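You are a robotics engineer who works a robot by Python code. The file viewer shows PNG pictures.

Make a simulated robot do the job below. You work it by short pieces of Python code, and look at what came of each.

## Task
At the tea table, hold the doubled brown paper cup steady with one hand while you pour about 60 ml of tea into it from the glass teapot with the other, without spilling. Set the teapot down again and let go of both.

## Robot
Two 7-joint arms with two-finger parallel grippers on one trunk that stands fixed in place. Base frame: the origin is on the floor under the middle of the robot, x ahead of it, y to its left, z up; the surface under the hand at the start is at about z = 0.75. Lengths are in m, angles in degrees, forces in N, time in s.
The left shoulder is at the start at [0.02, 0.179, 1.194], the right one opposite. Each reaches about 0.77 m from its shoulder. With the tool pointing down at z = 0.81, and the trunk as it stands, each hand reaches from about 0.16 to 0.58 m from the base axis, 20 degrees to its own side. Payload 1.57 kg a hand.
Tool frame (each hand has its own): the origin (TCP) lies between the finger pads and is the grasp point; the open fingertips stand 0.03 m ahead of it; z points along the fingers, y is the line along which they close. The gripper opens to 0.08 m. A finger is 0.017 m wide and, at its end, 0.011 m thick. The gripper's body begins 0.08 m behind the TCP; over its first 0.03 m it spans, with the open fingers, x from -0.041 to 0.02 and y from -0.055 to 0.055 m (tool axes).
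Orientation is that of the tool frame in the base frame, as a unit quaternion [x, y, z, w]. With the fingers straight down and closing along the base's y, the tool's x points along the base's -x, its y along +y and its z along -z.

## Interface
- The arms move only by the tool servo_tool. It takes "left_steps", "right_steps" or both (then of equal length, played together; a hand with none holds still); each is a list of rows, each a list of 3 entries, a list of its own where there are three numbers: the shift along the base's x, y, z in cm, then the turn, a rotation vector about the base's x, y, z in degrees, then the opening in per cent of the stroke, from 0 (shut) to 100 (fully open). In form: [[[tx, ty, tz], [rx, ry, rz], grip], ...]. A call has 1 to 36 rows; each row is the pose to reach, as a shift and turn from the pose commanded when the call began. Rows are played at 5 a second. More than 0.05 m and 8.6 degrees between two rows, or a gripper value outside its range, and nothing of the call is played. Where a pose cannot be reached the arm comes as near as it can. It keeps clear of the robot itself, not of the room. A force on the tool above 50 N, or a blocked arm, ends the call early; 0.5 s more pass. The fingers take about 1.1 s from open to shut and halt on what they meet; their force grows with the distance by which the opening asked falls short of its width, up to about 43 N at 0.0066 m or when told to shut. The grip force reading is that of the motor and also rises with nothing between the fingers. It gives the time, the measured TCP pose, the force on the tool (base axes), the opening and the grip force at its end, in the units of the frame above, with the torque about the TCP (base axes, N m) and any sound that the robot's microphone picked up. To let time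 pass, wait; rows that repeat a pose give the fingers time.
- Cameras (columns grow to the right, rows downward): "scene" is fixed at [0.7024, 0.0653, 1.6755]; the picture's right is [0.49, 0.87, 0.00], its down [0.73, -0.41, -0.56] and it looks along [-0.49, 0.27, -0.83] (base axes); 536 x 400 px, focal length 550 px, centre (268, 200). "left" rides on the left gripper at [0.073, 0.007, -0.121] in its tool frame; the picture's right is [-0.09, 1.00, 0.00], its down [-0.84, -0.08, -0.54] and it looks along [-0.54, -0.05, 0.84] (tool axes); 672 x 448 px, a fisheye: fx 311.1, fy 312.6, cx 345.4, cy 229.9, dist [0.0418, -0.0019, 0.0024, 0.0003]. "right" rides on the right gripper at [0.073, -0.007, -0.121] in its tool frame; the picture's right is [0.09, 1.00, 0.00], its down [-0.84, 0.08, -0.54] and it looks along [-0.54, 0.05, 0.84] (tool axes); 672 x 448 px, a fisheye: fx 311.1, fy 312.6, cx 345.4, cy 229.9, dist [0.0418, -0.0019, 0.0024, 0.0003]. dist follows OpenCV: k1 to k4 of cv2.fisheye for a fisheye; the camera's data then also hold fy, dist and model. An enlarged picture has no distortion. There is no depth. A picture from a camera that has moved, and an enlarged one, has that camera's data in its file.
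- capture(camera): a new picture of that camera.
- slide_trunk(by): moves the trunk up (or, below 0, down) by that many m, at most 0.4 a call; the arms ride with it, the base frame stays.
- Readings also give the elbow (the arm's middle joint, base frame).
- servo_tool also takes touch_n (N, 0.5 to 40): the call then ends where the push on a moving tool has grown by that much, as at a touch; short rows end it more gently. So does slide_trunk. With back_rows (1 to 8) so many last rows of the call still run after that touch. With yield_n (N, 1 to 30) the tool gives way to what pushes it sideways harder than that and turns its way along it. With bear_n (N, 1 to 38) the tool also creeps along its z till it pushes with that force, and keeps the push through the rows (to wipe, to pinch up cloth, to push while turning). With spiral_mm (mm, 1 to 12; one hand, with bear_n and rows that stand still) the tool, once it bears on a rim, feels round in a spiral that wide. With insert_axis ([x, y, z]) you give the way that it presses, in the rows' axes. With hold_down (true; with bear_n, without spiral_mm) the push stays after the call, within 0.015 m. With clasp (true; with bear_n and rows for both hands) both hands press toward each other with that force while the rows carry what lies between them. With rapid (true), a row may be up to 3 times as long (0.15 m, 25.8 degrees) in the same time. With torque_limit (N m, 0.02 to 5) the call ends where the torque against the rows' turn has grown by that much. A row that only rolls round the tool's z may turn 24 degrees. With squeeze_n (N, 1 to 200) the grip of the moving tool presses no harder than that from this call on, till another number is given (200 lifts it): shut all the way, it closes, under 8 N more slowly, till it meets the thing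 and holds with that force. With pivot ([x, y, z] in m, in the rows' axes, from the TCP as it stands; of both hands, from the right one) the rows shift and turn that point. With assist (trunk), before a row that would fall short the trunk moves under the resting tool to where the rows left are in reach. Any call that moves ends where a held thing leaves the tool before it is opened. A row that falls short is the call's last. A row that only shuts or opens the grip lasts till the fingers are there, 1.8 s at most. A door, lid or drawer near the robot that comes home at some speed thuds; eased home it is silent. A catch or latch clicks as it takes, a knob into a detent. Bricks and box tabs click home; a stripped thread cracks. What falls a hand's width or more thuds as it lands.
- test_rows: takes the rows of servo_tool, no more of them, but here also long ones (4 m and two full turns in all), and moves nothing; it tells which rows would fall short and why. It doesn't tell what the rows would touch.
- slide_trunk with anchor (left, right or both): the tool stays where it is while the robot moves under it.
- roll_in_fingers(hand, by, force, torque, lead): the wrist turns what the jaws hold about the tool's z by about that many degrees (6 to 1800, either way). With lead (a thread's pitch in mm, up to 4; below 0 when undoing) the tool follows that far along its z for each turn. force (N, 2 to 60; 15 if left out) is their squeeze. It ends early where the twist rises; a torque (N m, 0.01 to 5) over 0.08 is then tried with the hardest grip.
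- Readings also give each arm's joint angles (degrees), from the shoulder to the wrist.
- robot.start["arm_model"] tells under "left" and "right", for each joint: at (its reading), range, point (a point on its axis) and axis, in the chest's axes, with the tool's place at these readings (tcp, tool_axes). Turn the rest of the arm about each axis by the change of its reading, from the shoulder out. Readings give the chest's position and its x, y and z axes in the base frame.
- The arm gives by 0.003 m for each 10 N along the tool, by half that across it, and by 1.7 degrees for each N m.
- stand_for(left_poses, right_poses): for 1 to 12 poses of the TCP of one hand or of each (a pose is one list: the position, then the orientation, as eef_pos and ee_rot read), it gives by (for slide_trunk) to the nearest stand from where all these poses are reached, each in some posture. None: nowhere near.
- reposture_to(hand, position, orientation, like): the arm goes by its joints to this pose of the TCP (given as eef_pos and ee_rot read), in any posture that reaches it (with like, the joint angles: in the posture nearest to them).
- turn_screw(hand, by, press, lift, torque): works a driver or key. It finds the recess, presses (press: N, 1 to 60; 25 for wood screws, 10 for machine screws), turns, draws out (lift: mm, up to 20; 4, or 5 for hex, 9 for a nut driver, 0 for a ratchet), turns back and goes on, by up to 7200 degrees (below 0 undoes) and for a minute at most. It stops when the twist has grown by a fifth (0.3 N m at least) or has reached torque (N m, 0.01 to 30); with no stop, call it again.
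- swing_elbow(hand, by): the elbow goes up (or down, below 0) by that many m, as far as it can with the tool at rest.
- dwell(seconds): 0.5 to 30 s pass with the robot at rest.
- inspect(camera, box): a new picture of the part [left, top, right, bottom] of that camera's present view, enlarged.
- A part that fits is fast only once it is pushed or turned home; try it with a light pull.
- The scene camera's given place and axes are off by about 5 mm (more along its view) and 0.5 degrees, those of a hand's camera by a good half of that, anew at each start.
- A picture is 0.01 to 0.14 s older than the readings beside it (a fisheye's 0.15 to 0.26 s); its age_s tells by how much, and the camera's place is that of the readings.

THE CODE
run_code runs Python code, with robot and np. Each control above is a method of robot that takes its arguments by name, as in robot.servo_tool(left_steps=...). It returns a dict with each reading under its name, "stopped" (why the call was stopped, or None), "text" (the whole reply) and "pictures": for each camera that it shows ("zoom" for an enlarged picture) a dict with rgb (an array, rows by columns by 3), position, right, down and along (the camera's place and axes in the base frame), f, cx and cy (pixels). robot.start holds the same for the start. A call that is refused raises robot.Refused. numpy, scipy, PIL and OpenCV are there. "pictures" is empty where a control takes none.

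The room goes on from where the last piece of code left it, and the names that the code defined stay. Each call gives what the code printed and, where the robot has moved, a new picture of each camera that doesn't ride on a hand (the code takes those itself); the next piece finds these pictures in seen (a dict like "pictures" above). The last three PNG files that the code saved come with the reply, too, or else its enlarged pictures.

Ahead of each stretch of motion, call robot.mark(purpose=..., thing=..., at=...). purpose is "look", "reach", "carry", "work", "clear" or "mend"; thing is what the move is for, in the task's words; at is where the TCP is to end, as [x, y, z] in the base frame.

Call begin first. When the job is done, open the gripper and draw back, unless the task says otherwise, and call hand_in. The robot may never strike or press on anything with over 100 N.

Request:
begin()

```text
The code runs in /workdir/runs/start0.
clock: 0.0
left_eef_pos: [0.2933, 0.4073, 1.2208]
left_ee_rot: [-0.001, 1.0, 0.0, 0.0]
left_force: [1.3, -0.4, 0.3]
left_wrist_torque: [-0.01, 0.03, 0.01]
left_finger_gap: 0.0798
left_grip_force: 0.1
left_joint angles: [4.0, 119.8, 14.4, 92.8, 121.8, -105.0, 9.9]
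left_elbow: [0.037, 0.4291, 1.3432]
right_eef_pos: [0.3993, 0.0374, 1.1957]
right_ee_rot: [0.0, 1.0, 0.0, 0.0]
right_force: [-0.6, -0.1, -0.5]
right_wrist_torque: [-0.01, -0.03, 0.01]
right_finger_gap: 0.0801
right_grip_force: 0.1
right_joint angles: [112.8, 7.5, -80.0, 72.5, -71.4, 108.4, -110.0]
right_elbow: [0.2859, -0.1878, 1.3113]
trunk travel left (down, up): [-0.247, 0.323]
chest position: [0.0002, -0.0002, 1.1954]
chest axes: [[1.0, -0.0002, 0.0], [0.0002, 1.0, 0.0], [0.0, 0.0, 1.0]]
at 0 s; pictures: scene
```

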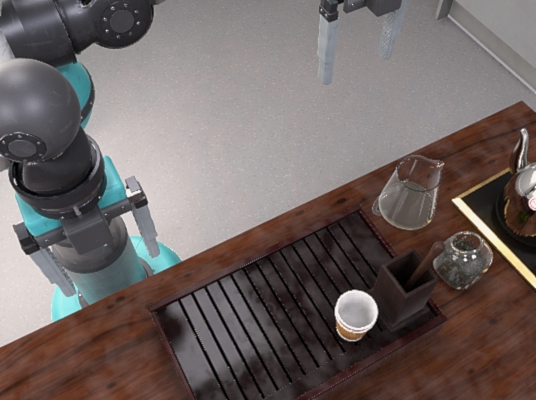

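```python
from PIL import Image
import cv2
def save(p,name):
    Image.fromarray(np.asarray(p['rgb']).astype('uint8')).save(name)
print(robot.start.keys())
print(robot.start['arm_model'])
s=robot.start['pictures']['scene']
print({k:v for k,v in s.items() if k!='rgb'})
z=robot.inspect(camera='scene',box=[320,130,520,360])
print(z['pictures'].keys())
save(z['pictures']['zoom'],'z0.png')
l=robot.capture(camera='left'); r=robot.capture(camera='right')
L0=l['pictures']['left'];R0=r['pictures']['right']
save(L0,'l0.png');save(R0,'r0.png')
print({k:v for k,v in L0.items() if k!='rgb'})
print({k:v for k,v in R0.items() if k!='rgb'})
```

```text
dict_keys(['stopped', 'text', 'clock', 'left_eef_pos', 'left_ee_rot', 'left_force', 'left_wrist_torque', 'left_finger_gap', 'left_grip_force', 'left_joint angles', 'left_elbow', 'right_eef_pos', 'right_ee_rot', 'right_force', 'right_wrist_torque', 'right_finger_gap', 'right_grip_force', 'right_joint angles', 'right_elbow', 'trunk travel left (down, up)', 'chest position', 'chest axes', 'pictures', 'arm_model'])
{'left': {'at': [4.03, 119.81, 14.38, 92.76, 121.78, -104.95, 9.91], 'range': [[-66.0, 170.0], [-23.0, 147.0], [-147.0, 147.0], [2.0, 144.0], [-164.0, 164.0], [-115.0, 115.0], [-172.0, 172.0]], 'point': [[0.02, 0.1132, 0.0], [0.02, 0.1792, 0.0], [0.0169, 0.255, 0.0433], [0.0368, 0.4284, 0.1524], [0.1189, 0.4386, 0.1891], [0.2929, 0.4084, 0.2364], [0.2929, 0.4084, 0.1814]], 'axis': [[0.0, -1.0, 0.0], [0.9975, 0.0, 0.0703], [0.0349, -0.8677, -0.4958], [0.3068, 0.4815, -0.821], [-0.9517, 0.165, -0.2588], [-0.1708, -0.9853, -0.0002], [-0.0008, -0.0001, 1.0]], 'slides': [False, False, False, False, False, False, False], 'tcp': [0.2931, 0.4084, 0.0264], 'tool_axes': [[-1.0, -0.0014, -0.0008], [-0.0014, 1.0, 0.0001], [0.0008, 0.0001, -1.0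]]}, 'right': {'at': [112.77, 7.55, -79.97, 72.49, -71.4, 108.44, -109.99], 'range': [[-66.0, 170.0], [-23.0, 147.0], [-147.0, 147.0], [2.0, 144.0], [-164.0, 164.0], [-115.0, 115.0], [-172.0, 172.0]], 'point': [[0.02, -0.1132, 0.0], [0.02, -0.1792, 0.0], [0.0999, -0.1907, 0.0335], [0.2876, -0.1898, 0.1177], [0.3398, -0.125, 0.1535], [0.3991, 0.0379, 0.2113], [0.3991, 0.0379, 0.1563]], 'axis': [[0.0, -1.0, 0.0], [0.387, 0.0, -0.9221], [0.9141, -0.1313, 0.3837], [-0.4022, -0.1727, 0.8991], [0.3245, 0.8914, 0.3164], [-0.9397, 0.3421, 0.0001], [-0.0001, 0.0, -1.0]], 'slides': [False, False, False, False, False, False, False], 'tcp': [0.3991, 0.0379, 0.0013], 'tool_axes': [[-1.0, 0.0003, 0.0001], [0.0003, 1.0, 0.0], [-0.0001, 0.0, -1.0]]}}
{'position': array([0.7024, 0.0653, 1.6755]), 'right': array([0.4871, 0.8733, 0.    ]), 'down': array([ 0.7261, -0.405 , -0.5556]), 'along': array([-0.4852,  0.2707, -0.8314]), 'f': 549.5, 'cx': 268.0, 'cy': 200.0, 'age_s': 0.04}
dict_keys(['zoom'])
{'position': array([0.2198, 0.4155, 1.3403]), 'right': array([0.0903, 0.996 , 0.0016]), 'down': array([ 0.8361, -0.0767,  0.5431]), 'along': array([ 0.541 , -0.0477, -0.8397]), 'f': 311.1, 'cx': 345.4, 'cy': 229.9, 'fy': 312.6, 'dist': array([ 0.0418, -0.0019,  0.0024,  0.0003]), 'model': 'fisheye', 'age_s': 0.202}
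{'position': array([0.3279, 0.0315, 1.3177]), 'right': array([-9.070e-02,  9.959e-01,  1.000e-04]), 'down': array([0.836 , 0.0761, 0.5434]), 'along': array([ 0.5412,  0.0494, -0.8395]), 'f': 311.1, 'cx': 345.4, 'cy': 229.9, 'fy': 312.6, 'dist': array([ 0.0418, -0.0019,  0.0024,  0.0003]), 'model': 'fisheye', 'age_s': 0.206}
at 0 s; pictures: z0.png, l0.png, r0.png
```

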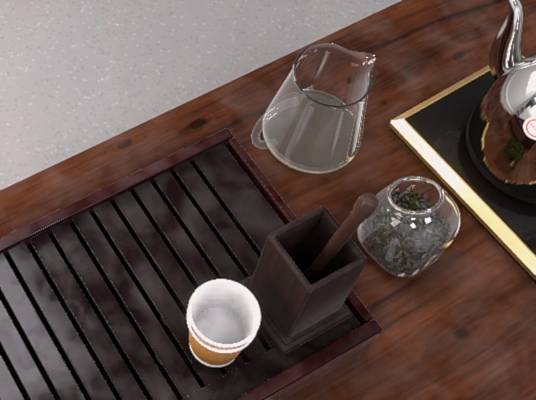

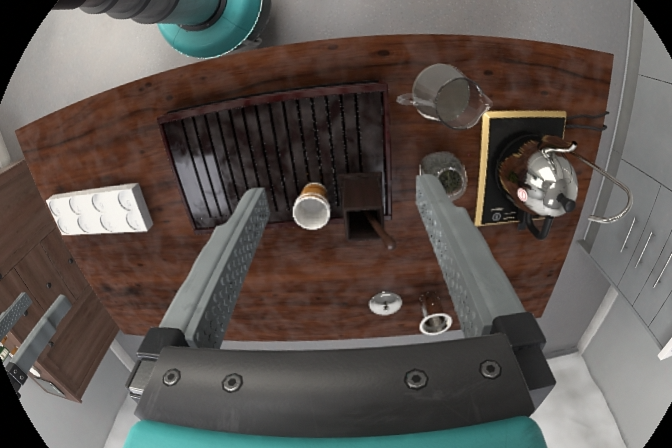

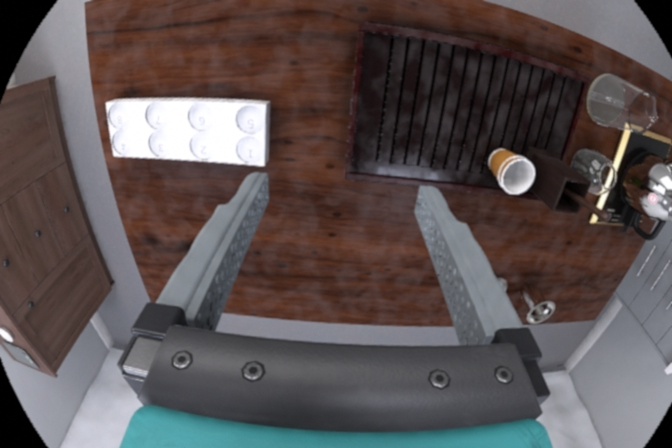

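```python
def ray(p,u,v):
    x=(u-p['cx'])/p['f']; y=(v-p['cy'])/p.get('fy',p['f'])
    if p.get('model')=='fisheye':
        q=cv2.fisheye.undistortPoints(np.array([[[x,y]]],float),np.eye(3),np.array(p['dist'],float))[0,0]; x,y=q
    d=x*np.array(p['right'])+y*np.array(p['down'])+np.array(p['along'])
    return np.array(p['position']),d/np.linalg.norm(d)
def proj(p,P):
    P=np.atleast_2d(P)-np.array(p['position'])
    x=P@p['right'];y=P@p['down'];z=P@p['along']
    if p.get('model')=='fisheye':
        r=np.hypot(x,y);th=np.arctan2(r,z);k=p['dist']
        td=th*(1+k[0]*th**2+k[1]*th**4+k[2]*th**6+k[3]*th**8)
        a=x/r*td;b=y/r*td
    else: a=x/z;b=y/z
    return np.c_[a*p['f']+p['cx'],b*p.get('fy',p['f'])+p['cy']]
def onz(p,u,v,z):
    o,d=ray(p,u,v);return o+d*(z-o[2])/d[2]
def tri(*obs):
    A=np.zeros((3,3));b=np.zeros(3);rs=[]
    for p,u,v in obs:
        o,d=ray(p,u,v);M=np.eye(3)-np.outer(d,d);A+=M;b+=M@o;rs.append((o,M))
    P=np.linalg.solve(A,b);return P,[np.linalg.norm(M@(P-o)) for o,M in rs]
def zoom(cam,box,name):
    p=robot.inspect(camera=cam,box=box)['pictures']['zoom'];save(p,name)
    print(name,p['rgb'].shape,{k:v for k,v in p.items() if k!='rgb'});return p
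np.set_printoptions(precision=4,suppress=True)
SP=zoom('scene',[355,145,475,235],'sp.png')
LP=zoom('left',[385,53,505,133],'lp.png')
RP=zoom('right',[567,65,672,135],'rp.png')
```

```text
sp.png (400, 536, 3) {'position': array([0.7024, 0.0653, 1.6755]), 'right': array([0.4871, 0.8733, 0.    ]), 'down': array([ 0.7261, -0.405 , -0.5556]), 'along': array([-0.4852,  0.2707, -0.8314]), 'f': 2442.2, 'cx': -385.3, 'cy': 244.4, 'age_s': 0.04}
lp.png (672, 672, 3) {'position': array([0.2198, 0.4155, 1.3403]), 'right': array([0.0903, 0.996 , 0.0016]), 'down': array([ 0.8361, -0.0767,  0.5431]), 'along': array([ 0.541 , -0.0477, -0.8397]), 'f': 1372.3, 'cx': -181.0, 'cy': 1025.9, 'age_s': 0.202}
rp.png (672, 672, 3) {'position': array([0.3279, 0.0315, 1.3177]), 'right': array([-0.0907,  0.9959,  0.0001]), 'down': array([0.836 , 0.0761, 0.5434]), 'along': array([ 0.5412,  0.0494, -0.8395]), 'f': 705.8, 'cx': -612.6, 'cy': 789.2, 'age_s': 0.206}
at 0 s; pictures: sp.png, lp.png, rp.png
```

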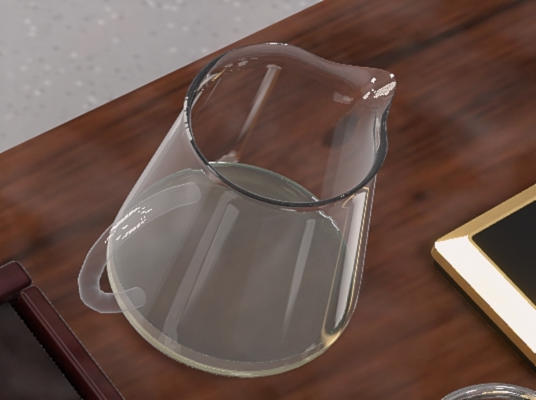

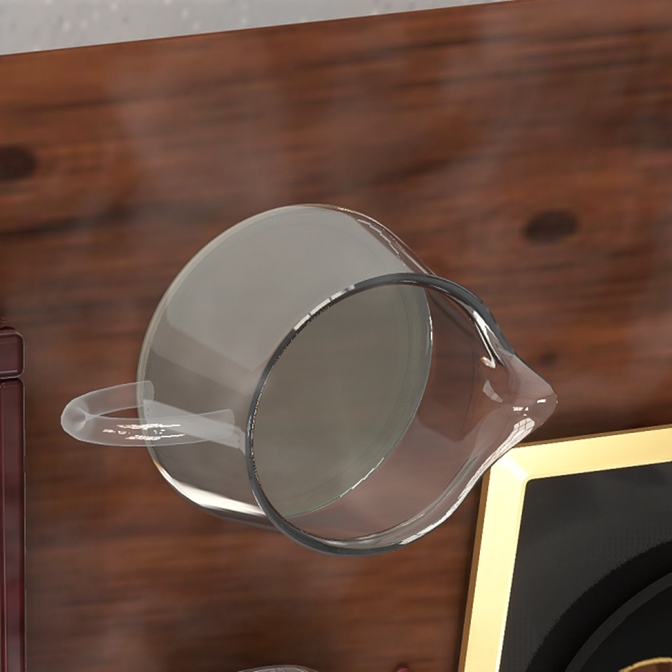

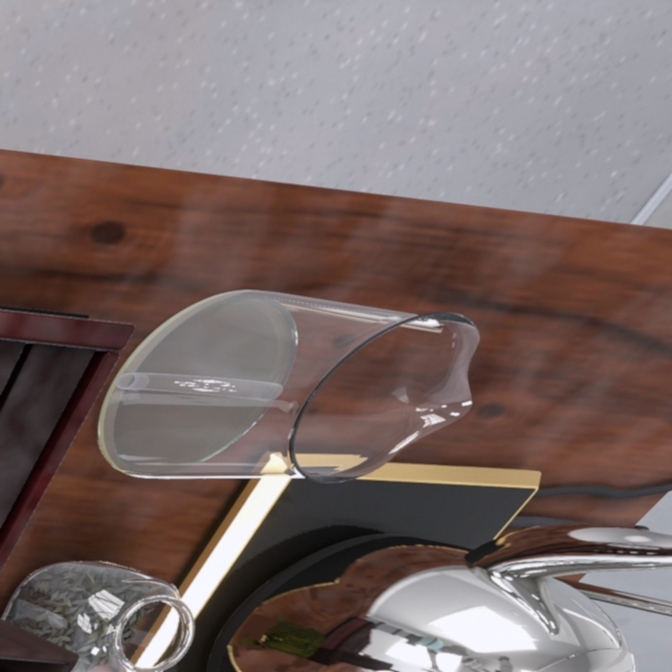

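```python
SC=zoom('scene',[320,235,480,355],'sc.png')
LC=zoom('left',[280,160,410,255],'lc.png')
RC=zoom('right',[477,135,597,220],'rc.png')
```

```text
sc.png (400, 536, 3) {'position': array([0.7024, 0.0653, 1.6755]), 'right': array([0.4871, 0.8733, 0.    ]), 'down': array([ 0.7261, -0.405 , -0.5556]), 'along': array([-0.4852,  0.2707, -0.8314]), 'f': 1831.7, 'cx': -172.0, 'cy': -116.7, 'age_s': 0.04}
lc.png (672, 672, 3) {'position': array([0.2198, 0.4155, 1.3403]), 'right': array([0.0903, 0.996 , 0.0016]), 'down': array([ 0.8361, -0.0767,  0.5431]), 'along': array([ 0.541 , -0.0477, -0.8397]), 'f': 1563.5, 'cx': 337.9, 'cy': 452.2, 'age_s': 0.202}
rc.png (672, 672, 3) {'position': array([0.3279, 0.0315, 1.3177]), 'right': array([-0.0907,  0.9959,  0.0001]), 'down': array([0.836 , 0.0761, 0.5434]), 'along': array([ 0.5412,  0.0494, -0.8395]), 'f': 1127.6, 'cx': -503.9, 'cy': 575.4, 'age_s': 0.206}
at 0 s; pictures: sc.png, lc.png, rc.png
```

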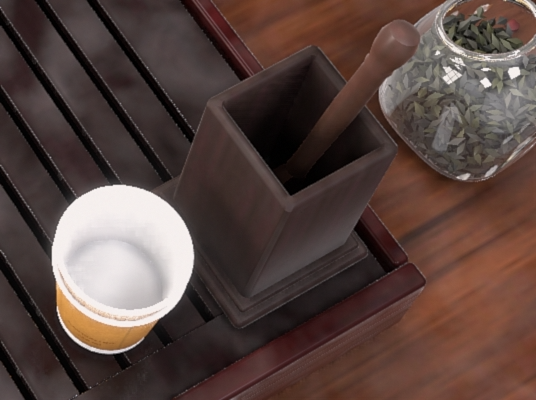

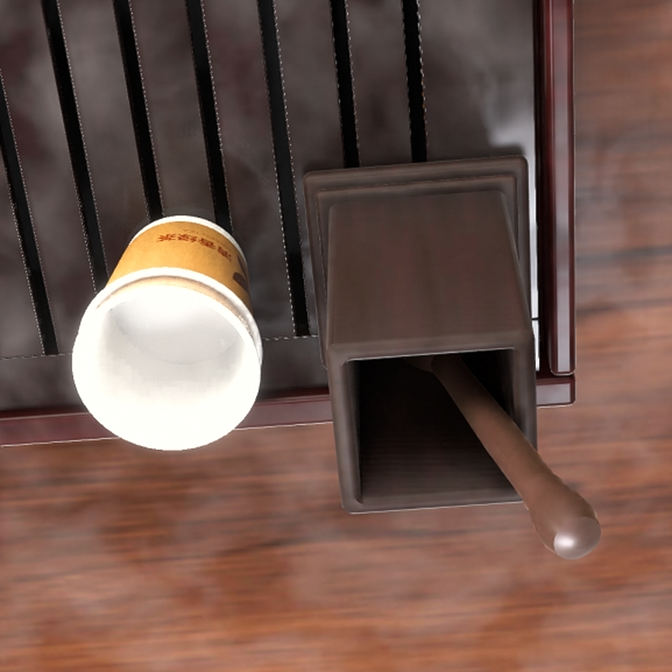

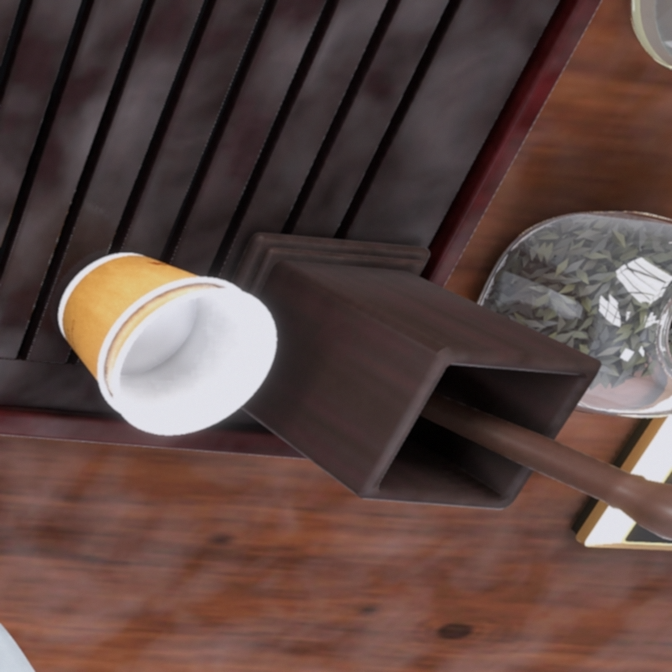

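```python
pts={'hA':[(SC,209,100),(LC,329,346),(RC,441,349)],'hB':[(SC,314,46),(LC,532,331),(RC,601,361)],'hC':[(SC,397,147),(RC,508,508)],'hD':[(SC,289,211),(LC,344,513),(RC,362,497)],
'trayc':[(SC,426,281),(LC,575,402)],'spout':[(SP,394,77),(LP,557,400),(RP,471,402)],'stick':[(SC,399,38),(LC,576,535)],
'hb_B':[(LC,526,156),(RC,430,247)],'hb_A':[(LC,304,173),(RC,254,233)],'gold':[(SP,434,246),(LP,497,447),(RP,272,454)],
'trayn':[(SP,14,261),(LP,20,330),(RP,134,326)],
'hd_top':[(SP,195,193),(LP,235,425),(RP,281,391)],'hd_bot':[(SP,140,296),(LP,152,393)]}
for k,v in pts.items(): print(k,*tri(*v))
from scipy.optimize import least_squares
def circ(c,r,n=360):
    t=np.linspace(0,2*np.pi,n);return np.c_[c[0]+r*np.cos(t),c[1]+r*np.sin(t),np.full(n,c[2])]
def fitc(obs,x0):
    def res(x):
        out=[]
        for p,uv in obs:
            for u,v in uv:
                P=onz(p,u,v,x[2]);out.append(np.hypot(P[0]-x[0],P[1]-x[1])-x[3])
        return out
    r=least_squares(res,x0);return r.x,np.std(r.fun)
cuprim=[(SC,[(52,245),(118,185),(193,258),(130,320),(72,203),(172,208),(178,297),(75,293)]),(LC,[(72,365),(165,450),(261,370),(167,280),(100,425),(235,424),(100,305)]),(RC,[(277,335),(165,435),(106,375),(215,284),(240,406),(150,305)])]
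print('cup rim',fitc(cuprim,[.5,.35,.85,.035]))
potrim=[(SP,[(185,115),(215,178),(300,207),(360,188),(205,68),(250,44)]),(LP,[(246,450),(275,355),(340,290),(405,273),(290,538),(355,555),(420,538)]),(RP,[(289,445),(320,380),(380,330),(430,313),(335,483),(300,470)])]
print('pot rim',fitc(potrim,[.3,.55,.85,.035]))
potb=[(SP,[(107,262),(130,325),(185,365),(245,377),(305,365),(340,335)]),(LP,[(137,380),(160,298),(220,232),(300,204),(160,470)]),(RP,[(98,430),(115,375),(165,322),(230,292),(115,470)])]
print('pot base',fitc(potb,[.3,.55,.76,.045]))
liq=[(SP,[(225,162),(280,174),(320,200),(170,171),(340,235)]),(LP,[(432,335),(420,410),(385,462),(340,498),(290,517)]),(RP,[(297,340),(285,385),(240,440),(200,460),(275,300)])]
print('liq',fitc(liq,[.3,.55,.78,.045]))
cupb=[(SC,[(57,310),(75,340),(110,354),(140,342)]),(LC,[(135,236),(180,216),(225,232),(245,262)]),(RC,[(58,318),(75,278),(120,253),(65,340)])]
print('cupb',fitc(cupb,[.5,.35,.78,.025]))
```

```text
hA [0.452  0.3969 0.9229] [np.float64(0.007107486895741078), np.float64(0.004675379181218624), np.float64(0.0028806779454329987)]
hB [0.4522 0.4583 0.9219] [np.float64(0.00557013735278115), np.float64(0.004029512995206227), np.float64(0.0018714268949381054)]
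hC [0.5141 0.4636 0.9197] [np.float64(0.0029643991453506815), np.float64(0.0029643991453506715)]
hD [0.5135 0.396  0.9248] [np.float64(0.006132164848133265), np.float64(0.004764728073027447), np.float64(0.0016151665213410885)]
trayc [0.548  0.4849 0.8121] [np.float64(0.004650263536056308), np.float64(0.004650263536056447)]
spout [0.3101 0.6523 0.8592] [np.float64(0.006311626266571176), np.float64(0.005274797911517786), np.float64(0.005165120690977386)]
stick [0.4868 0.4629 0.9822] [np.float64(0.0036732185881869868), np.float64(0.00367321858818711)]
hb_B [0.4409 0.4642 0.811 ] [np.float64(8.177329176857304e-05), np.float64(8.177329176856054e-05)]
hb_A [0.442  0.3841 0.8081] [np.float64(0.000750133717986023), np.float64(0.000750133717986144)]
gold [0.3464 0.6816 0.7548] [np.float64(0.006297012660061901), np.float64(0.004541793553180688), np.float64(0.003474033821345452)]
trayn [0.2839 0.4861 0.8048] [np.float64(0.00699061923703415), np.float64(0.004910091666271514), np.float64(0.002309661252674223)]
hd_top [0.3122 0.5512 0.8485] [np.float64(0.005304226247468068), np.float64(0.004128621640508879), np.float64(0.002886565012540878)]
hd_bot [0.3133 0.5377 0.781 ] [np.float64(0.005016973118224633), np.float64(0.005016973118224609)]
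cup rim (array([0.4801, 0.3383, 0.8768, 0.0332]), np.float64(0.0038551217462335758))
pot rim (array([0.3112, 0.5926, 0.8657, 0.0421]), np.float64(0.003055748107905667))
pot base (array([0.3112, 0.5938, 0.7555, 0.0573]), np.float64(0.003771591005892446))
liq (array([0.3096, 0.5952, 0.7635, 0.0524]), np.float64(0.0034883843498618706))
cupb (array([0.4813, 0.3379, 0.8022, 0.0228]), np.float64(0.0037297780688209593))
at 0 s; pictures: none, as the robot has not moved
```

```python
S0=robot.capture(camera='scene')['pictures']['scene']
def tiles(cam,boxes):
    return [robot.inspect(camera=cam,box=b)['pictures']['zoom'] for b in boxes]
TS=tiles('scene',[[x,y,x+200,y+150] for x in (0,168,336) for y in (90,170,250)])
TL=tiles('left',[[x,y,x+160,y+160] for x in (20,130,240,350,460) for y in (25,180)])
TR=tiles('right',[[x,y,x+160,y+160] for x in (80,190,300,410,512) for y in (0,90,170)])
xs=np.arange(0.15,0.95,0.001);ys=np.arange(-0.3,1.0,0.001)
def rect(T,z):
    X,Y=np.meshgrid(xs,ys,indexing='ij');P=np.c_[X.ravel(),Y.ravel(),np.full(X.size,z)]
    out=np.zeros(X.shape+(3,),np.uint8);best=np.zeros(X.shape)
    for p in T:
        uv=proj(p,P).astype('float32');h,w=p['rgb'].shape[:2]
        u=uv[:,0].reshape(X.shape);v=uv[:,1].reshape(X.shape)
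        m=np.minimum(np.minimum(u,w-1-u),np.minimum(v,h-1-v))
        im=cv2.remap(np.asarray(p['rgb']).astype('uint8'),u,v,cv2.INTER_LINEAR)
        k=m>best;out[k]=im[k];best[k]=m[k]
    return out
RS,RL,RR=rect(TS,.75),rect(TL,.75),rect(TR,.75)
for n,i in (('rs',RS),('rl',RL),('rr',RR)): Image.fromarray(i).save(n+'.png')
```

```text
at 0 s; pictures: rs.png, rl.png, rr.png
```

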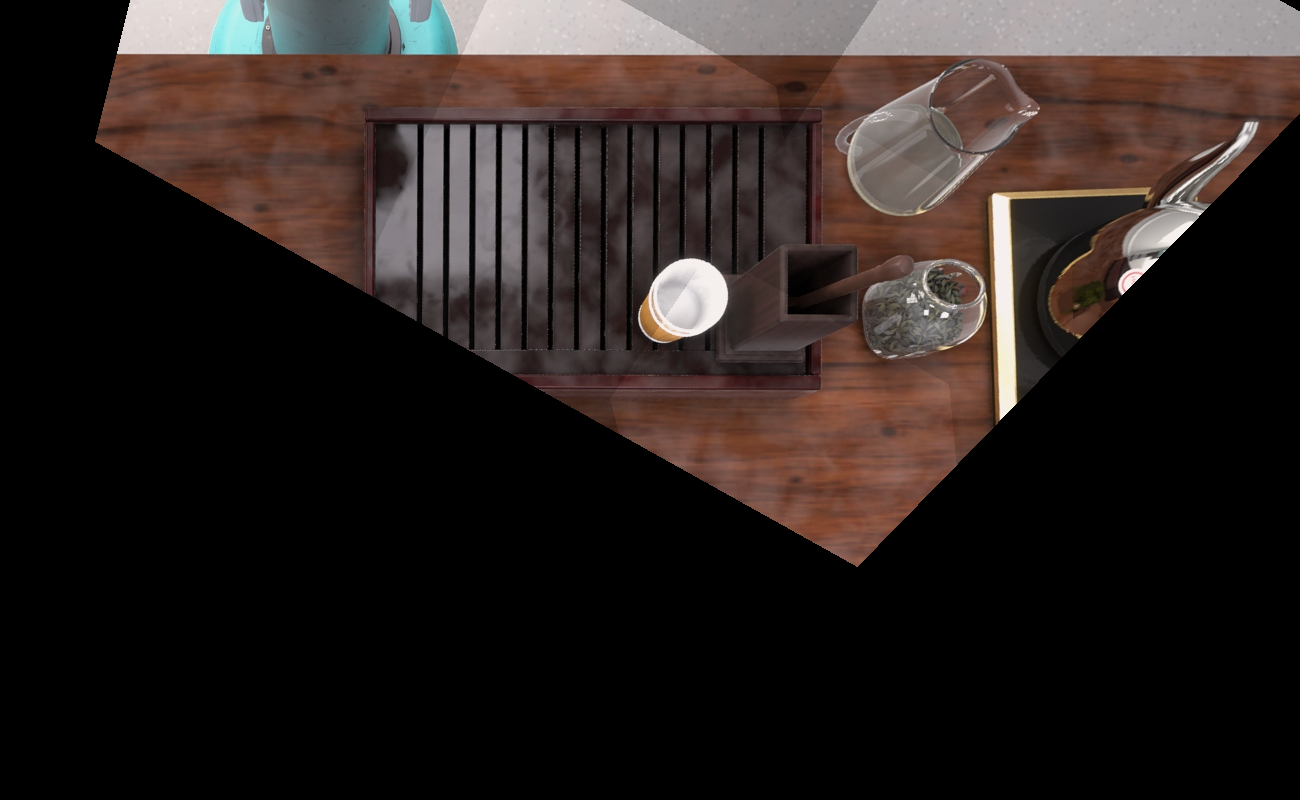

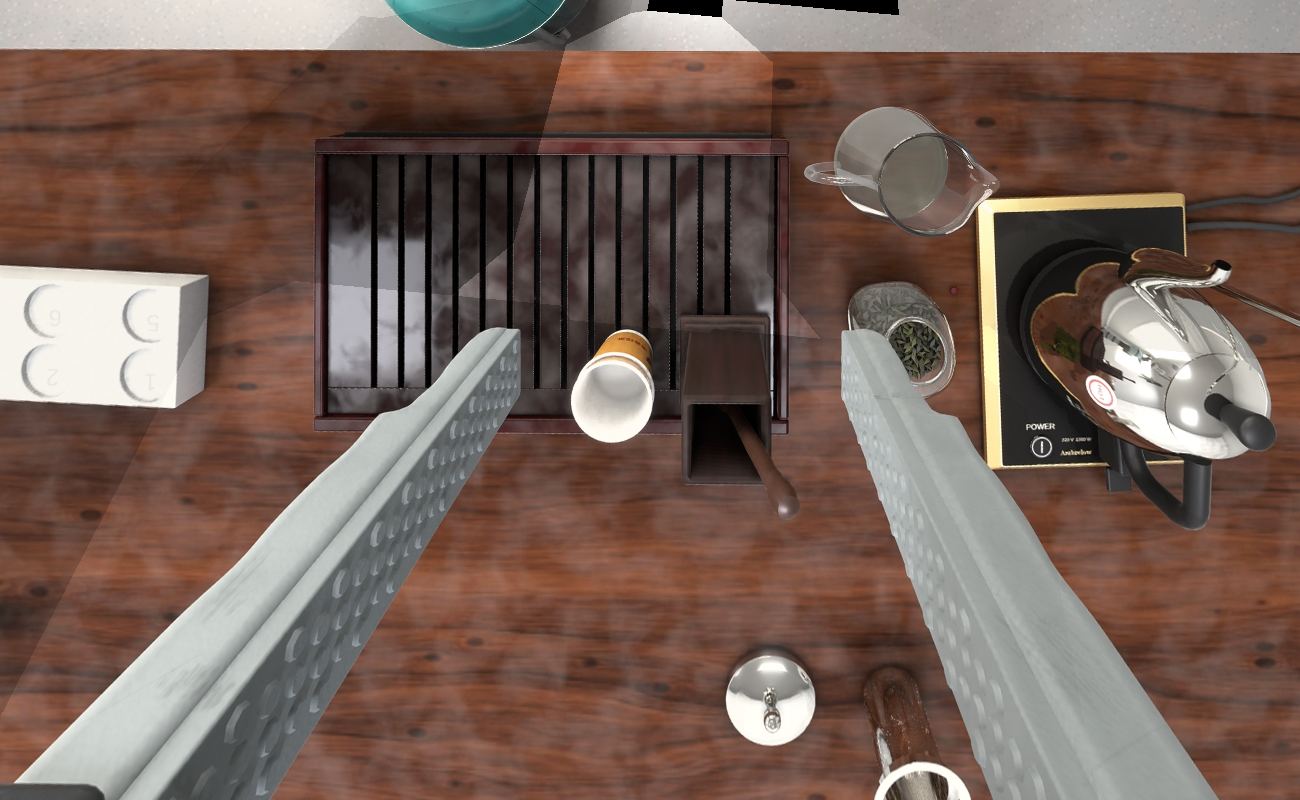

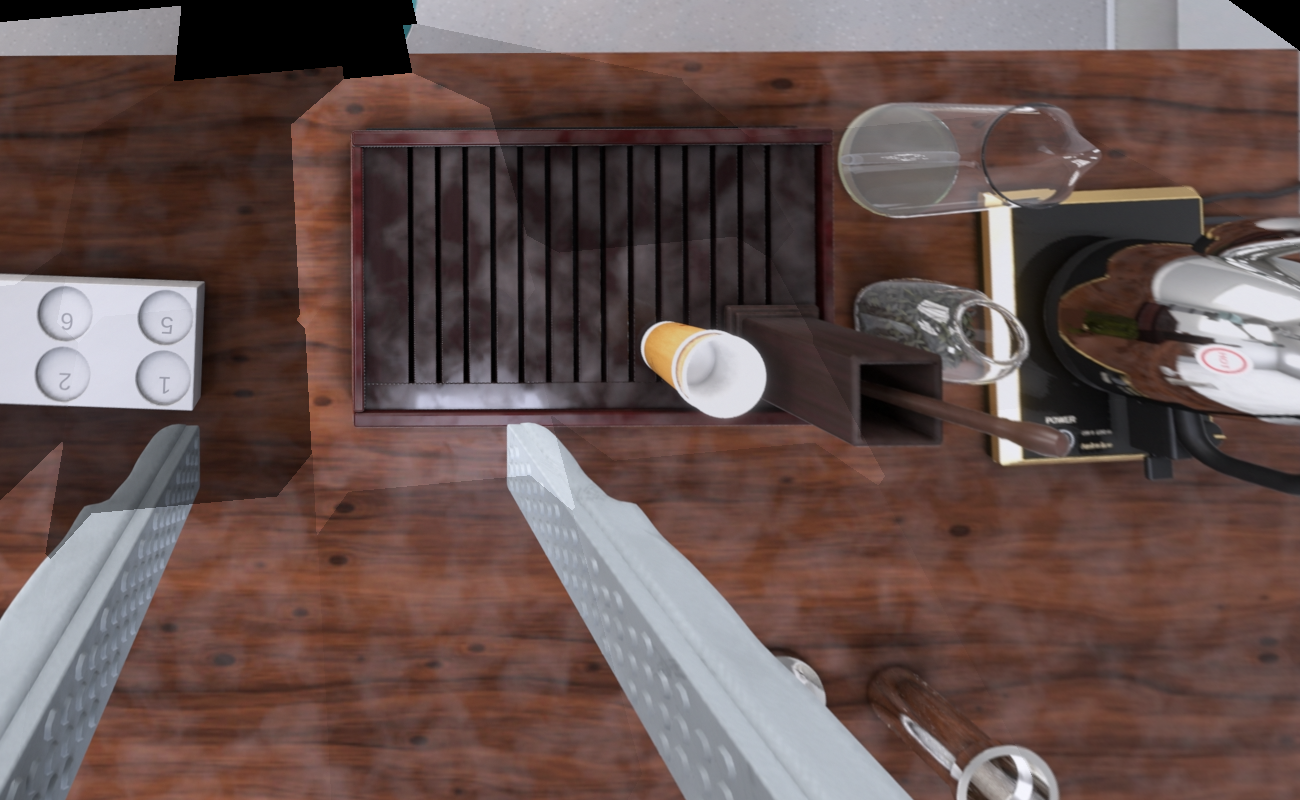

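```python
from scipy.spatial.transform import Rotation as Rot
def hp(im):
    g=np.log(im[...,0].astype('float32')+10);return cv2.GaussianBlur(g,(0,0),1.2)-cv2.GaussianBlur(g,(0,0),7)
wood=np.ones(RS.shape[:2],bool)
wood[:58]=0;wood[100:440,310:840]=0;wood[55:240,800:1110]=0;wood[180:535,975:]=0;wood[240:525,670:1080]=0;wood[260:415,:212]=0;wood[640:,715:1070]=0;wood[115:200,1140:1270]=0;wood[420:450,570:660]=0
def match(A,B,h=22,s=22):
    a,b=hp(A),hp(B);out=[]
    for i in range(80,740,20):
        for j in range(60,1240,24):
            if not wood[i-h:i+h-3,j-h:j+h].all() or (A[i-h-8:i+h+8,j-h-8:j+h+8].sum(2)==0).any(): continue
            r=cv2.matchTemplate(b[i-h-s:i+h+s,j-h-s:j+h+s],a[i-h:i+h,j-h:j+h],cv2.TM_CCOEFF_NORMED)
            y,x=np.unravel_index(r.argmax(),r.shape)
            if r.max()<.78 or min(x,y)<3 or max(x,y)>2*s-3: continue
            cx_=r[y,x-1]-2*r[y,x]+r[y,x+1];cy_=r[y-1,x]-2*r[y,x]+r[y+1,x]
            if cx_>-0.015: continue
            out.append((i,j,i+y-s+(r[y-1,x]-r[y+1,x])/2/cy_,j+x-s+(r[y,x-1]-r[y,x+1])/2/cx_))
    return np.array(out)
MS={('S','L'):match(RS,RL),('S','R'):match(RS,RR),('L','R'):match(RL,RR)}
print({k:len(v) for k,v in MS.items()})
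C0={'S':S0['position'],'L':L0['position'],'R':R0['position']}
def g2p(i,j): return np.c_[.15+i*.001,-.3+j*.001,np.full(len(i),.75)]
idx={'S':0,'L':6,'R':12}
def which(p):
    return min(C0,key=lambda k:np.linalg.norm(C0[k]-p['position']))
def corr(p,x):
    k=idx[which(p)];R=Rot.from_rotvec(x[k+3:k+6]);q=dict(p)
    q['position']=p['position']+x[k:k+3]
    for n in('right','down','along'):q[n]=R.apply(np.array(p[n]))
    return q
def hit(c,P,x):
    k=idx[c];d=Rot.from_rotvec(x[k+3:k+6]).apply(P-C0[c]);o=C0[c]+x[k:k+3]
    return (o+d*((x[18]-o[2])/d[:,2])[:,None])[:,:2]
def res(x):
    out=[]
    for (a,b),m in MS.items():
        out.append(((hit(a,g2p(m[:,0],m[:,1]),x)-hit(b,g2p(m[:,2],m[:,3]),x))/.001).ravel())
    for k in('hA','hB','hD','stick','spout'):
        out.append(np.array(tri(*[(corr(p,x),u,v) for p,u,v in pts[k]])[1])/.0015)
    out+= [x[0:3]/.005,x[3:6]/.007,x[6:9]/.0022,x[9:12]/.004,x[12:15]/.0022,x[15:18]/.004,[(x[18]-.75)/.005]]
    return np.concatenate(out)
r=least_squares(res,np.r_[np.zeros(18),.75],loss='soft_l1',x_scale=.003)
XC=r.x;print(XC[:18].reshape(3,6),XC[18],np.median(abs(r.fun)),np.std(r.fun))
for k,v in pts.items():
    P,e=tri(*[(corr(p,XC),u,vv) for p,u,vv in v]);print(k,P,np.array(e))
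cc=lambda obs:[(corr(p,XC),uv) for p,uv in obs]
for n,o,x0 in(('cuprim',cuprim,[.5,.35,.85,.035]),('cupb',cupb,[.48,.34,.8,.025]),('potrim',potrim,[.3,.59,.85,.04]),('potb',potb,[.3,.59,.76,.05]),('liq',liq,[.3,.59,.77,.05])): print(n,fitc(cc(o),x0))
```

```text
{('S', 'L'): 9, ('S', 'R'): 6, ('L', 'R'): 55}
[[ 0.0005 -0.006   0.0048 -0.0067 -0.0003  0.0071]
 [ 0.0007 -0.      0.0001 -0.0063 -0.0009  0.0044]
 [-0.0008  0.0008 -0.0014 -0.0005  0.001  -0.0041]] 0.7524988095019215 0.14085708331601499 0.479600324437611
hA [0.4508 0.3912 0.9244] [0.001  0.0003 0.0008]
hB [0.4508 0.4523 0.9236] [0.0004 0.0004 0.0002]
hC [0.5115 0.4513 0.9263] [0.0004 0.0004]
hD [0.5122 0.3908 0.9257] [0.0004 0.0004 0.0004]
trayc [0.5468 0.4787 0.8106] [0.0003 0.0003]
spout [0.3093 0.6415 0.8646] [0.0012 0.0015 0.0026]
stick [0.485  0.4575 0.9816] [0.0012 0.0012]
hb_B [0.4409 0.4616 0.8126] [0.0002 0.0002]
hb_A [0.4419 0.3817 0.8105] [0.0001 0.0001]
gold [0.3453 0.6703 0.761 ] [0.0002 0.0006 0.0007]
trayn [0.2837 0.4778 0.8093] [0.0003 0.001  0.0011]
hd_top [0.3115 0.5424 0.8529] [0.002  0.0005 0.0017]
hd_bot [0.3114 0.5298 0.7797] [0.0004 0.0004]
cuprim (array([0.4797, 0.3322, 0.879 , 0.0328]), np.float64(0.0007540765053200637))
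cupb (array([0.48  , 0.3324, 0.808 , 0.024 ]), np.float64(0.0002087241866633806))
potrim (array([0.3111, 0.5833, 0.8709, 0.0415]), np.float64(0.0005884943011685137))
potb (array([0.3113, 0.5831, 0.7596, 0.0552]), np.float64(0.0004417435599874261))
liq (array([0.3113, 0.5835, 0.7706, 0.052 ]), np.float64(0.0011673609721664319))
at 0 s; pictures: none, as the robot has not moved
```

```python
SP2=corr(zoom('scene',[362,168,452,235],'sp2.png'),XC)
LP2=corr(zoom('left',[393,58,497,135],'lp2.png'),XC)
SPc=corr(SP,XC)
yy=np.arange(0.48,0.66,0.0002);zz=np.arange(0.89,0.74,-0.0002)
Y,Z=np.meshgrid(yy,zz)
uv=proj(SPc,np.c_[np.full(Y.size,.3115),Y.ravel(),Z.ravel()]).astype('float32')
im=cv2.remap(np.asarray(SP['rgb']).astype('uint8'),uv[:,0].reshape(Y.shape),uv[:,1].reshape(Y.shape),cv2.INTER_CUBIC)
im=np.clip((im.astype(float)-40)*2,0,255).astype('uint8')
for y in np.arange(.48,.66,.01):
    u=int(round((y-.48)/.0002));cv2.putText(im,'%.2f'%y,(u,12),0,.4,(255,255,0))
    for z in np.arange(.75,.89,.01):
        v=int(round((.89-z)/.0002));cv2.circle(im,(u,v),1,(0,255,0),-1);cv2.putText(im,'%.2f'%z,(0,v),0,.4,(255,255,0))
Image.fromarray(im).save('hplane.png')
```

```text
sp2.png (400, 536, 3) {'position': array([0.7024, 0.0653, 1.6755]), 'right': array([0.4871, 0.8733, 0.    ]), 'down': array([ 0.7261, -0.405 , -0.5556]), 'along': array([-0.4852,  0.2707, -0.8314]), 'f': 3272.6, 'cx': -559.8, 'cy': 191.1, 'age_s': 0.04}
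lp2.png (672, 672, 3) {'position': array([0.2198, 0.4155, 1.3403]), 'right': array([0.0903, 0.996 , 0.0016]), 'down': array([ 0.8361, -0.0767,  0.5431]), 'along': array([ 0.541 , -0.0477, -0.8397]), 'f': 1590.0, 'cx': -251.6, 'cy': 1106.6, 'age_s': 0.202}
at 0 s; pictures: sp2.png, lp2.png, hplane.png
```

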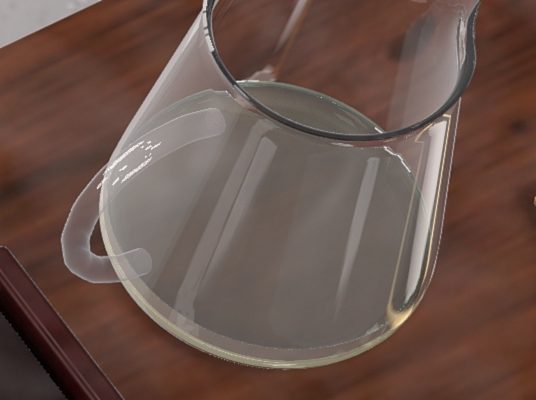

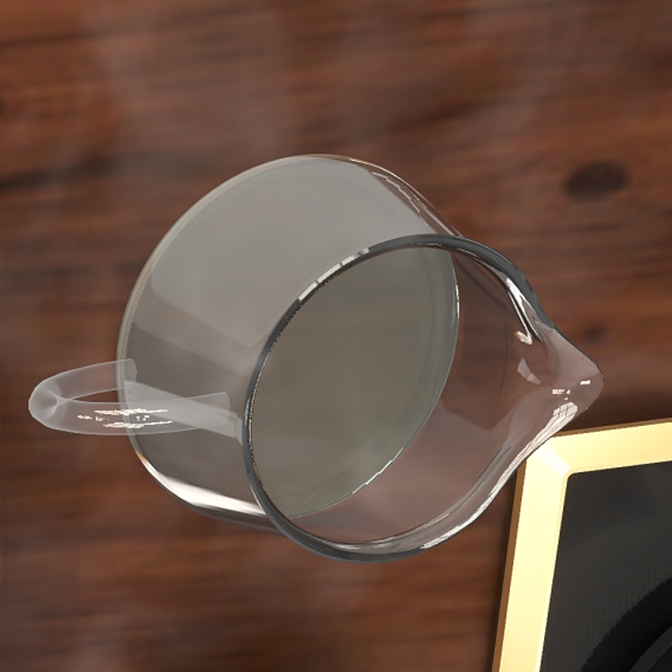

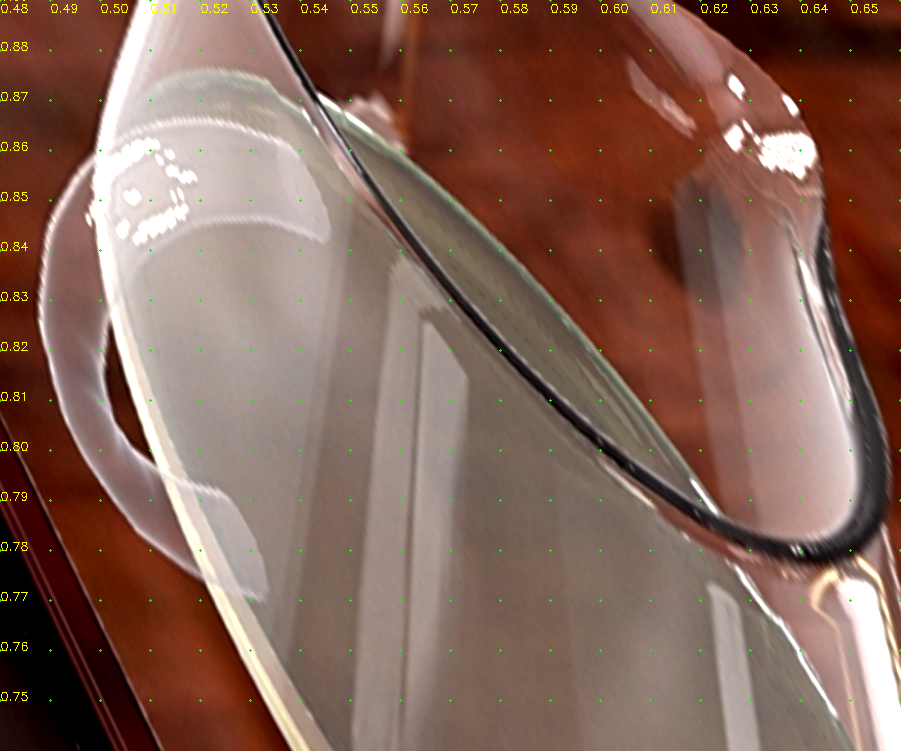

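```python
AM=robot.start['arm_model']
def fk(h,q,cz=1.1954):
    m=AM[h];R=np.eye(3);t=np.zeros(3);P=[]
    for i in range(7):
        a=np.array(m['axis'][i]);a/=np.linalg.norm(a);p=np.array(m['point'][i]);P.append(R@p+t)
        Ri=Rot.from_rotvec(a*np.radians(q[i]-m['at'][i])).as_matrix()
        t=t+R@(p-Ri@p);R=R@Ri
    o=np.array([0,0,cz])
    return R@np.array(m['tcp'])+t+o,R@np.array(m['tool_axes']).T,np.array(P)+o
def tool(az,pitch):
    a,p=np.radians([az,pitch]);z=np.array([np.cos(a)*np.cos(p),np.sin(a)*np.cos(p),-np.sin(p)]);x=np.array([np.cos(a)*np.sin(p),np.sin(a)*np.sin(p),np.cos(p)])
    return Rot.from_matrix(np.c_[x,np.cross(z,x),z])
def ik(h,P,R,q0,cz,w=2e-5):
    lo,hi=np.array(AM[h]['range']).T;q0=np.clip(q0,lo+.01,hi-.01)
    def f(q):
        p,r,_=fk(h,q,cz);return np.r_[p-P,.2*(Rot.from_matrix(r)*R.inv()).as_rotvec(),w*(q-q0)]
    s=least_squares(f,q0,bounds=(lo,hi),max_nfev=40);return s.x,np.linalg.norm(s.fun[:6])
np.set_printoptions(precision=3,suppress=True,linewidth=150)
rng=np.random.default_rng(0)
def sols(h,P,R,cz,n=10):
    lo,hi=np.array(AM[h]['range']).T;o=[]
    for i in range(n):
        q,e=ik(h,np.array(P),R,rng.uniform(lo,hi),cz,1e-6)
        if e<1e-3:o.append(q)
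    for q in sorted(o,key=lambda q:(q[5]>0,q[1])):print('  ',q.round(0),fk(h,q,cz)[2][3])
print('grasp');sols('left',[.3115,.505,.852],tool(90,15),1.125,14)
print('pour');sols('left',[.443,.337,1.03],tool(-8,102),1.125,14)
print('cup');sols('right',[.475,.321,.846],tool(65,16),1.125,10)
print(robot.stand_for(left_poses=[[.3115,.505,.852]+list(tool(90,15).as_quat()),[.443,.337,1.03]+list(tool(-8,102).as_quat())],right_poses=[[.475,.321,.846]+list(tool(65,16).as_quat())])['text'])
```

```text
grasp
   [ 82. -23. 126. 105. 106. -20.   4.] [0.292 0.087 1.068]
   [  19.  -19.   47.  105.  -82.  -49. -125.] [0.132 0.104 0.865]
   [   4.    5.   20.  105.  -65.  -78. -115.] [0.065 0.216 0.838]
   [   6.   53.  -25.  105.  -21. -115.  -78.] [0.065 0.405 0.945]
   [  70.   68. -110.  105.   21. -115.  -39.] [0.143 0.438 1.068]
   [  70.   68. -110.  105.   21. -115.  -39.] [0.143 0.438 1.068]
   [  87.  -19.  134.  106.  -82.   27. -172.] [0.301 0.106 1.092]
   [  92.  -14.  140.  106.  -88.   34. -171.] [0.307 0.126 1.112]
   [  95.   -9.  146.  106.  -92.   40. -171.] [0.311 0.147 1.128]
   [ -1.  28.   2. 105. 132.  99.  78.] [0.044 0.315 0.867]
pour
   [ 111.  -13.  104.   65. -123.  -97.  121.] [0.293 0.142 1.223]
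   [ 115.  -11.  112.   65. -129.  -93.  124.] [0.288 0.147 1.238]
   [ -66.  132.   70.   65.  107. -107. -172.] [0.221 0.376 1.204]
   [ -66.  132.   70.   65.  107. -107. -172.] [0.221 0.376 1.204]
   [106. -14.  95.  65.  65. 102. -61.] [0.299 0.139 1.202]
   [ 93. -12.  70.  65.  85. 115. -65.] [0.31  0.146 1.149]
   [122.  -7. 127.  65.  37.  87. -50.] [0.275 0.165 1.267]
   [129.  -1. 142.  65.  23.  82. -41.] [0.262 0.19  1.289]
   [ 126.   42. -136.   65.  -57.   97.    3.] [0.218 0.358 1.245]
   [103.  49. -89.  65. -85. 115.   9.] [0.228 0.379 1.173]
   [-55. 137.  48.  65. -60.  98.   4.] [0.218 0.362 1.238]
cup
   [ 45. -17. -59.  48.  69. -17. 138.] [ 0.22  -0.069  0.943]
   [ 48. -16. -68.  48.  73. -13. 144.] [ 0.232 -0.076  0.952]
   [ 55. -14. -81.  48.  78.  -6. 154.] [ 0.248 -0.083  0.969]
   [  60.  -13.  -92.   48.   37.   -1. -153.] [ 0.26  -0.084  0.987]
   [ 59. -13. -90.  48.  71.  -2. 170.] [ 0.257 -0.084  0.982]
   [  57.  -14.  -86.   48. -102.    4.  -20.] [ 0.253 -0.084  0.976]
   [ 61. -14. -94.  48. 151.   1.  96.] [ 0.261 -0.084  0.989]
   [  60.  -13.  -91.   48. -120.    1.    4.] [ 0.259 -0.084  0.985]
by: -0.1
at 0 s; pictures: scene
```

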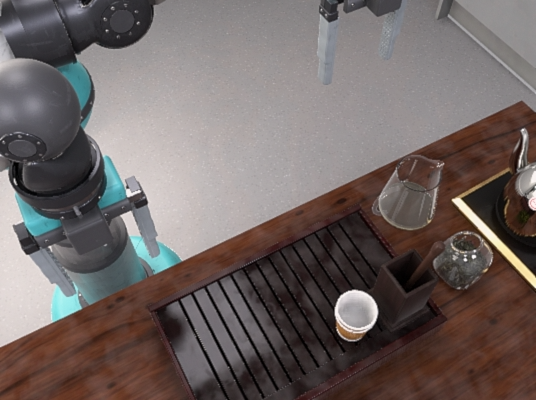

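```python
st=robot.start
def pose(r,h): return np.array(r[h+'_eef_pos']),Rot.from_quat(r[h+'_ee_rot'])
def rows(base,poses,grip):
    p0,R0_=base;g=np.broadcast_to(grip,len(poses))
    return [[[float(v) for v in (np.array(p)-p0)*100],[float(v) for v in (R*R0_.inv()).as_rotvec(degrees=True)],float(gi)] for (p,R),gi in zip(poses,g)]
POT0=(np.array([.3113,.5832,.752]),Rot.from_euler('z',90,degrees=True))
LIP=np.array([.0583,0,.1126])
G=(np.array([.3115,.505,.852]),tool(90,15))
def rel(A,B): return A[1].inv().apply(B[0]-A[0]),A[1].inv()*B[1]
def mul(A,B): return A[0]+A[1].apply(B[0]),A[1]*B[1]
TinP=rel(POT0,G)
def potpose(lip,az,tilt):
    R=Rot.from_euler('ZY',[az,tilt],degrees=True);return np.array(lip)-R.apply(LIP),R
def tcp_for(lip,az,tilt): return mul(potpose(lip,az,tilt),TinP)
for dz in (0.0,0.07):
  for az in (8,):
    path=[(np.array([.30,.43,1.06]),tool(135,60)),(np.array([.3115,.45,.89]),tool(90,20)),G,(G[0]+[0,0,.1],G[1]),tcp_for([.36,.50,.98],55,0),tcp_for([.41,.37,.96],20,15),tcp_for([.45,.33,.93],az,40),tcp_for([.465,.33,.9],az,65),tcp_for([.468,.33,.895],az,78),tcp_for([.468,.33,.895],az,88),tcp_for([.468,.33,.895],az,95)]
    path=[(p+[0,0,dz],R) for p,R in path]
    t=robot.test_rows(left_steps=rows(pose(st,'left'),path,50));print(dz,az,t['text'])
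  path=[(np.array([.42,.15,1.05+dz]),tool(125,60)),(np.array([.455,.255,.87+dz]),tool(72,20)),(np.array([.476,.32,.846+dz]),tool(72,16))]
  t=robot.test_rows(right_steps=rows(pose(st,'right'),path,100));print('R',t['text'])
print(t.keys())
```

```text
0.0 8 left hand would fall short: row 2, 3, 4, 5, 6, 7, 8, 9, 10, 11 (row 2: joint 1, 2 at its end (1 is at the shoulder); short by 0.032 m and 11.0 degrees; another posture of the arm reaches the last pose; with assist the robot looks for a place from which the rows are in reach)
R right hand would fall short: row 3 (row 3: the arm would meet the robot's body; short by 0.035 m and 2.0 degrees; the last pose is in reach with the trunk moved by -0.15 m; with assist the robot looks for a place from which the rows are in reach)
0.07 8 left hand would fall short: row 3, 5, 6, 7, 8, 9, 11 (row 3: joint 1, 2 at its end (1 is at the shoulder); short by 0.034 m and 3.0 degrees; another posture of the arm reaches the last pose; with assist the robot looks for a place from which the rows are in reach)
R every row is in reach
dict_keys(['stopped', 'text', 'every row is in reach', 'pictures'])
at 0 s; pictures: scene
```

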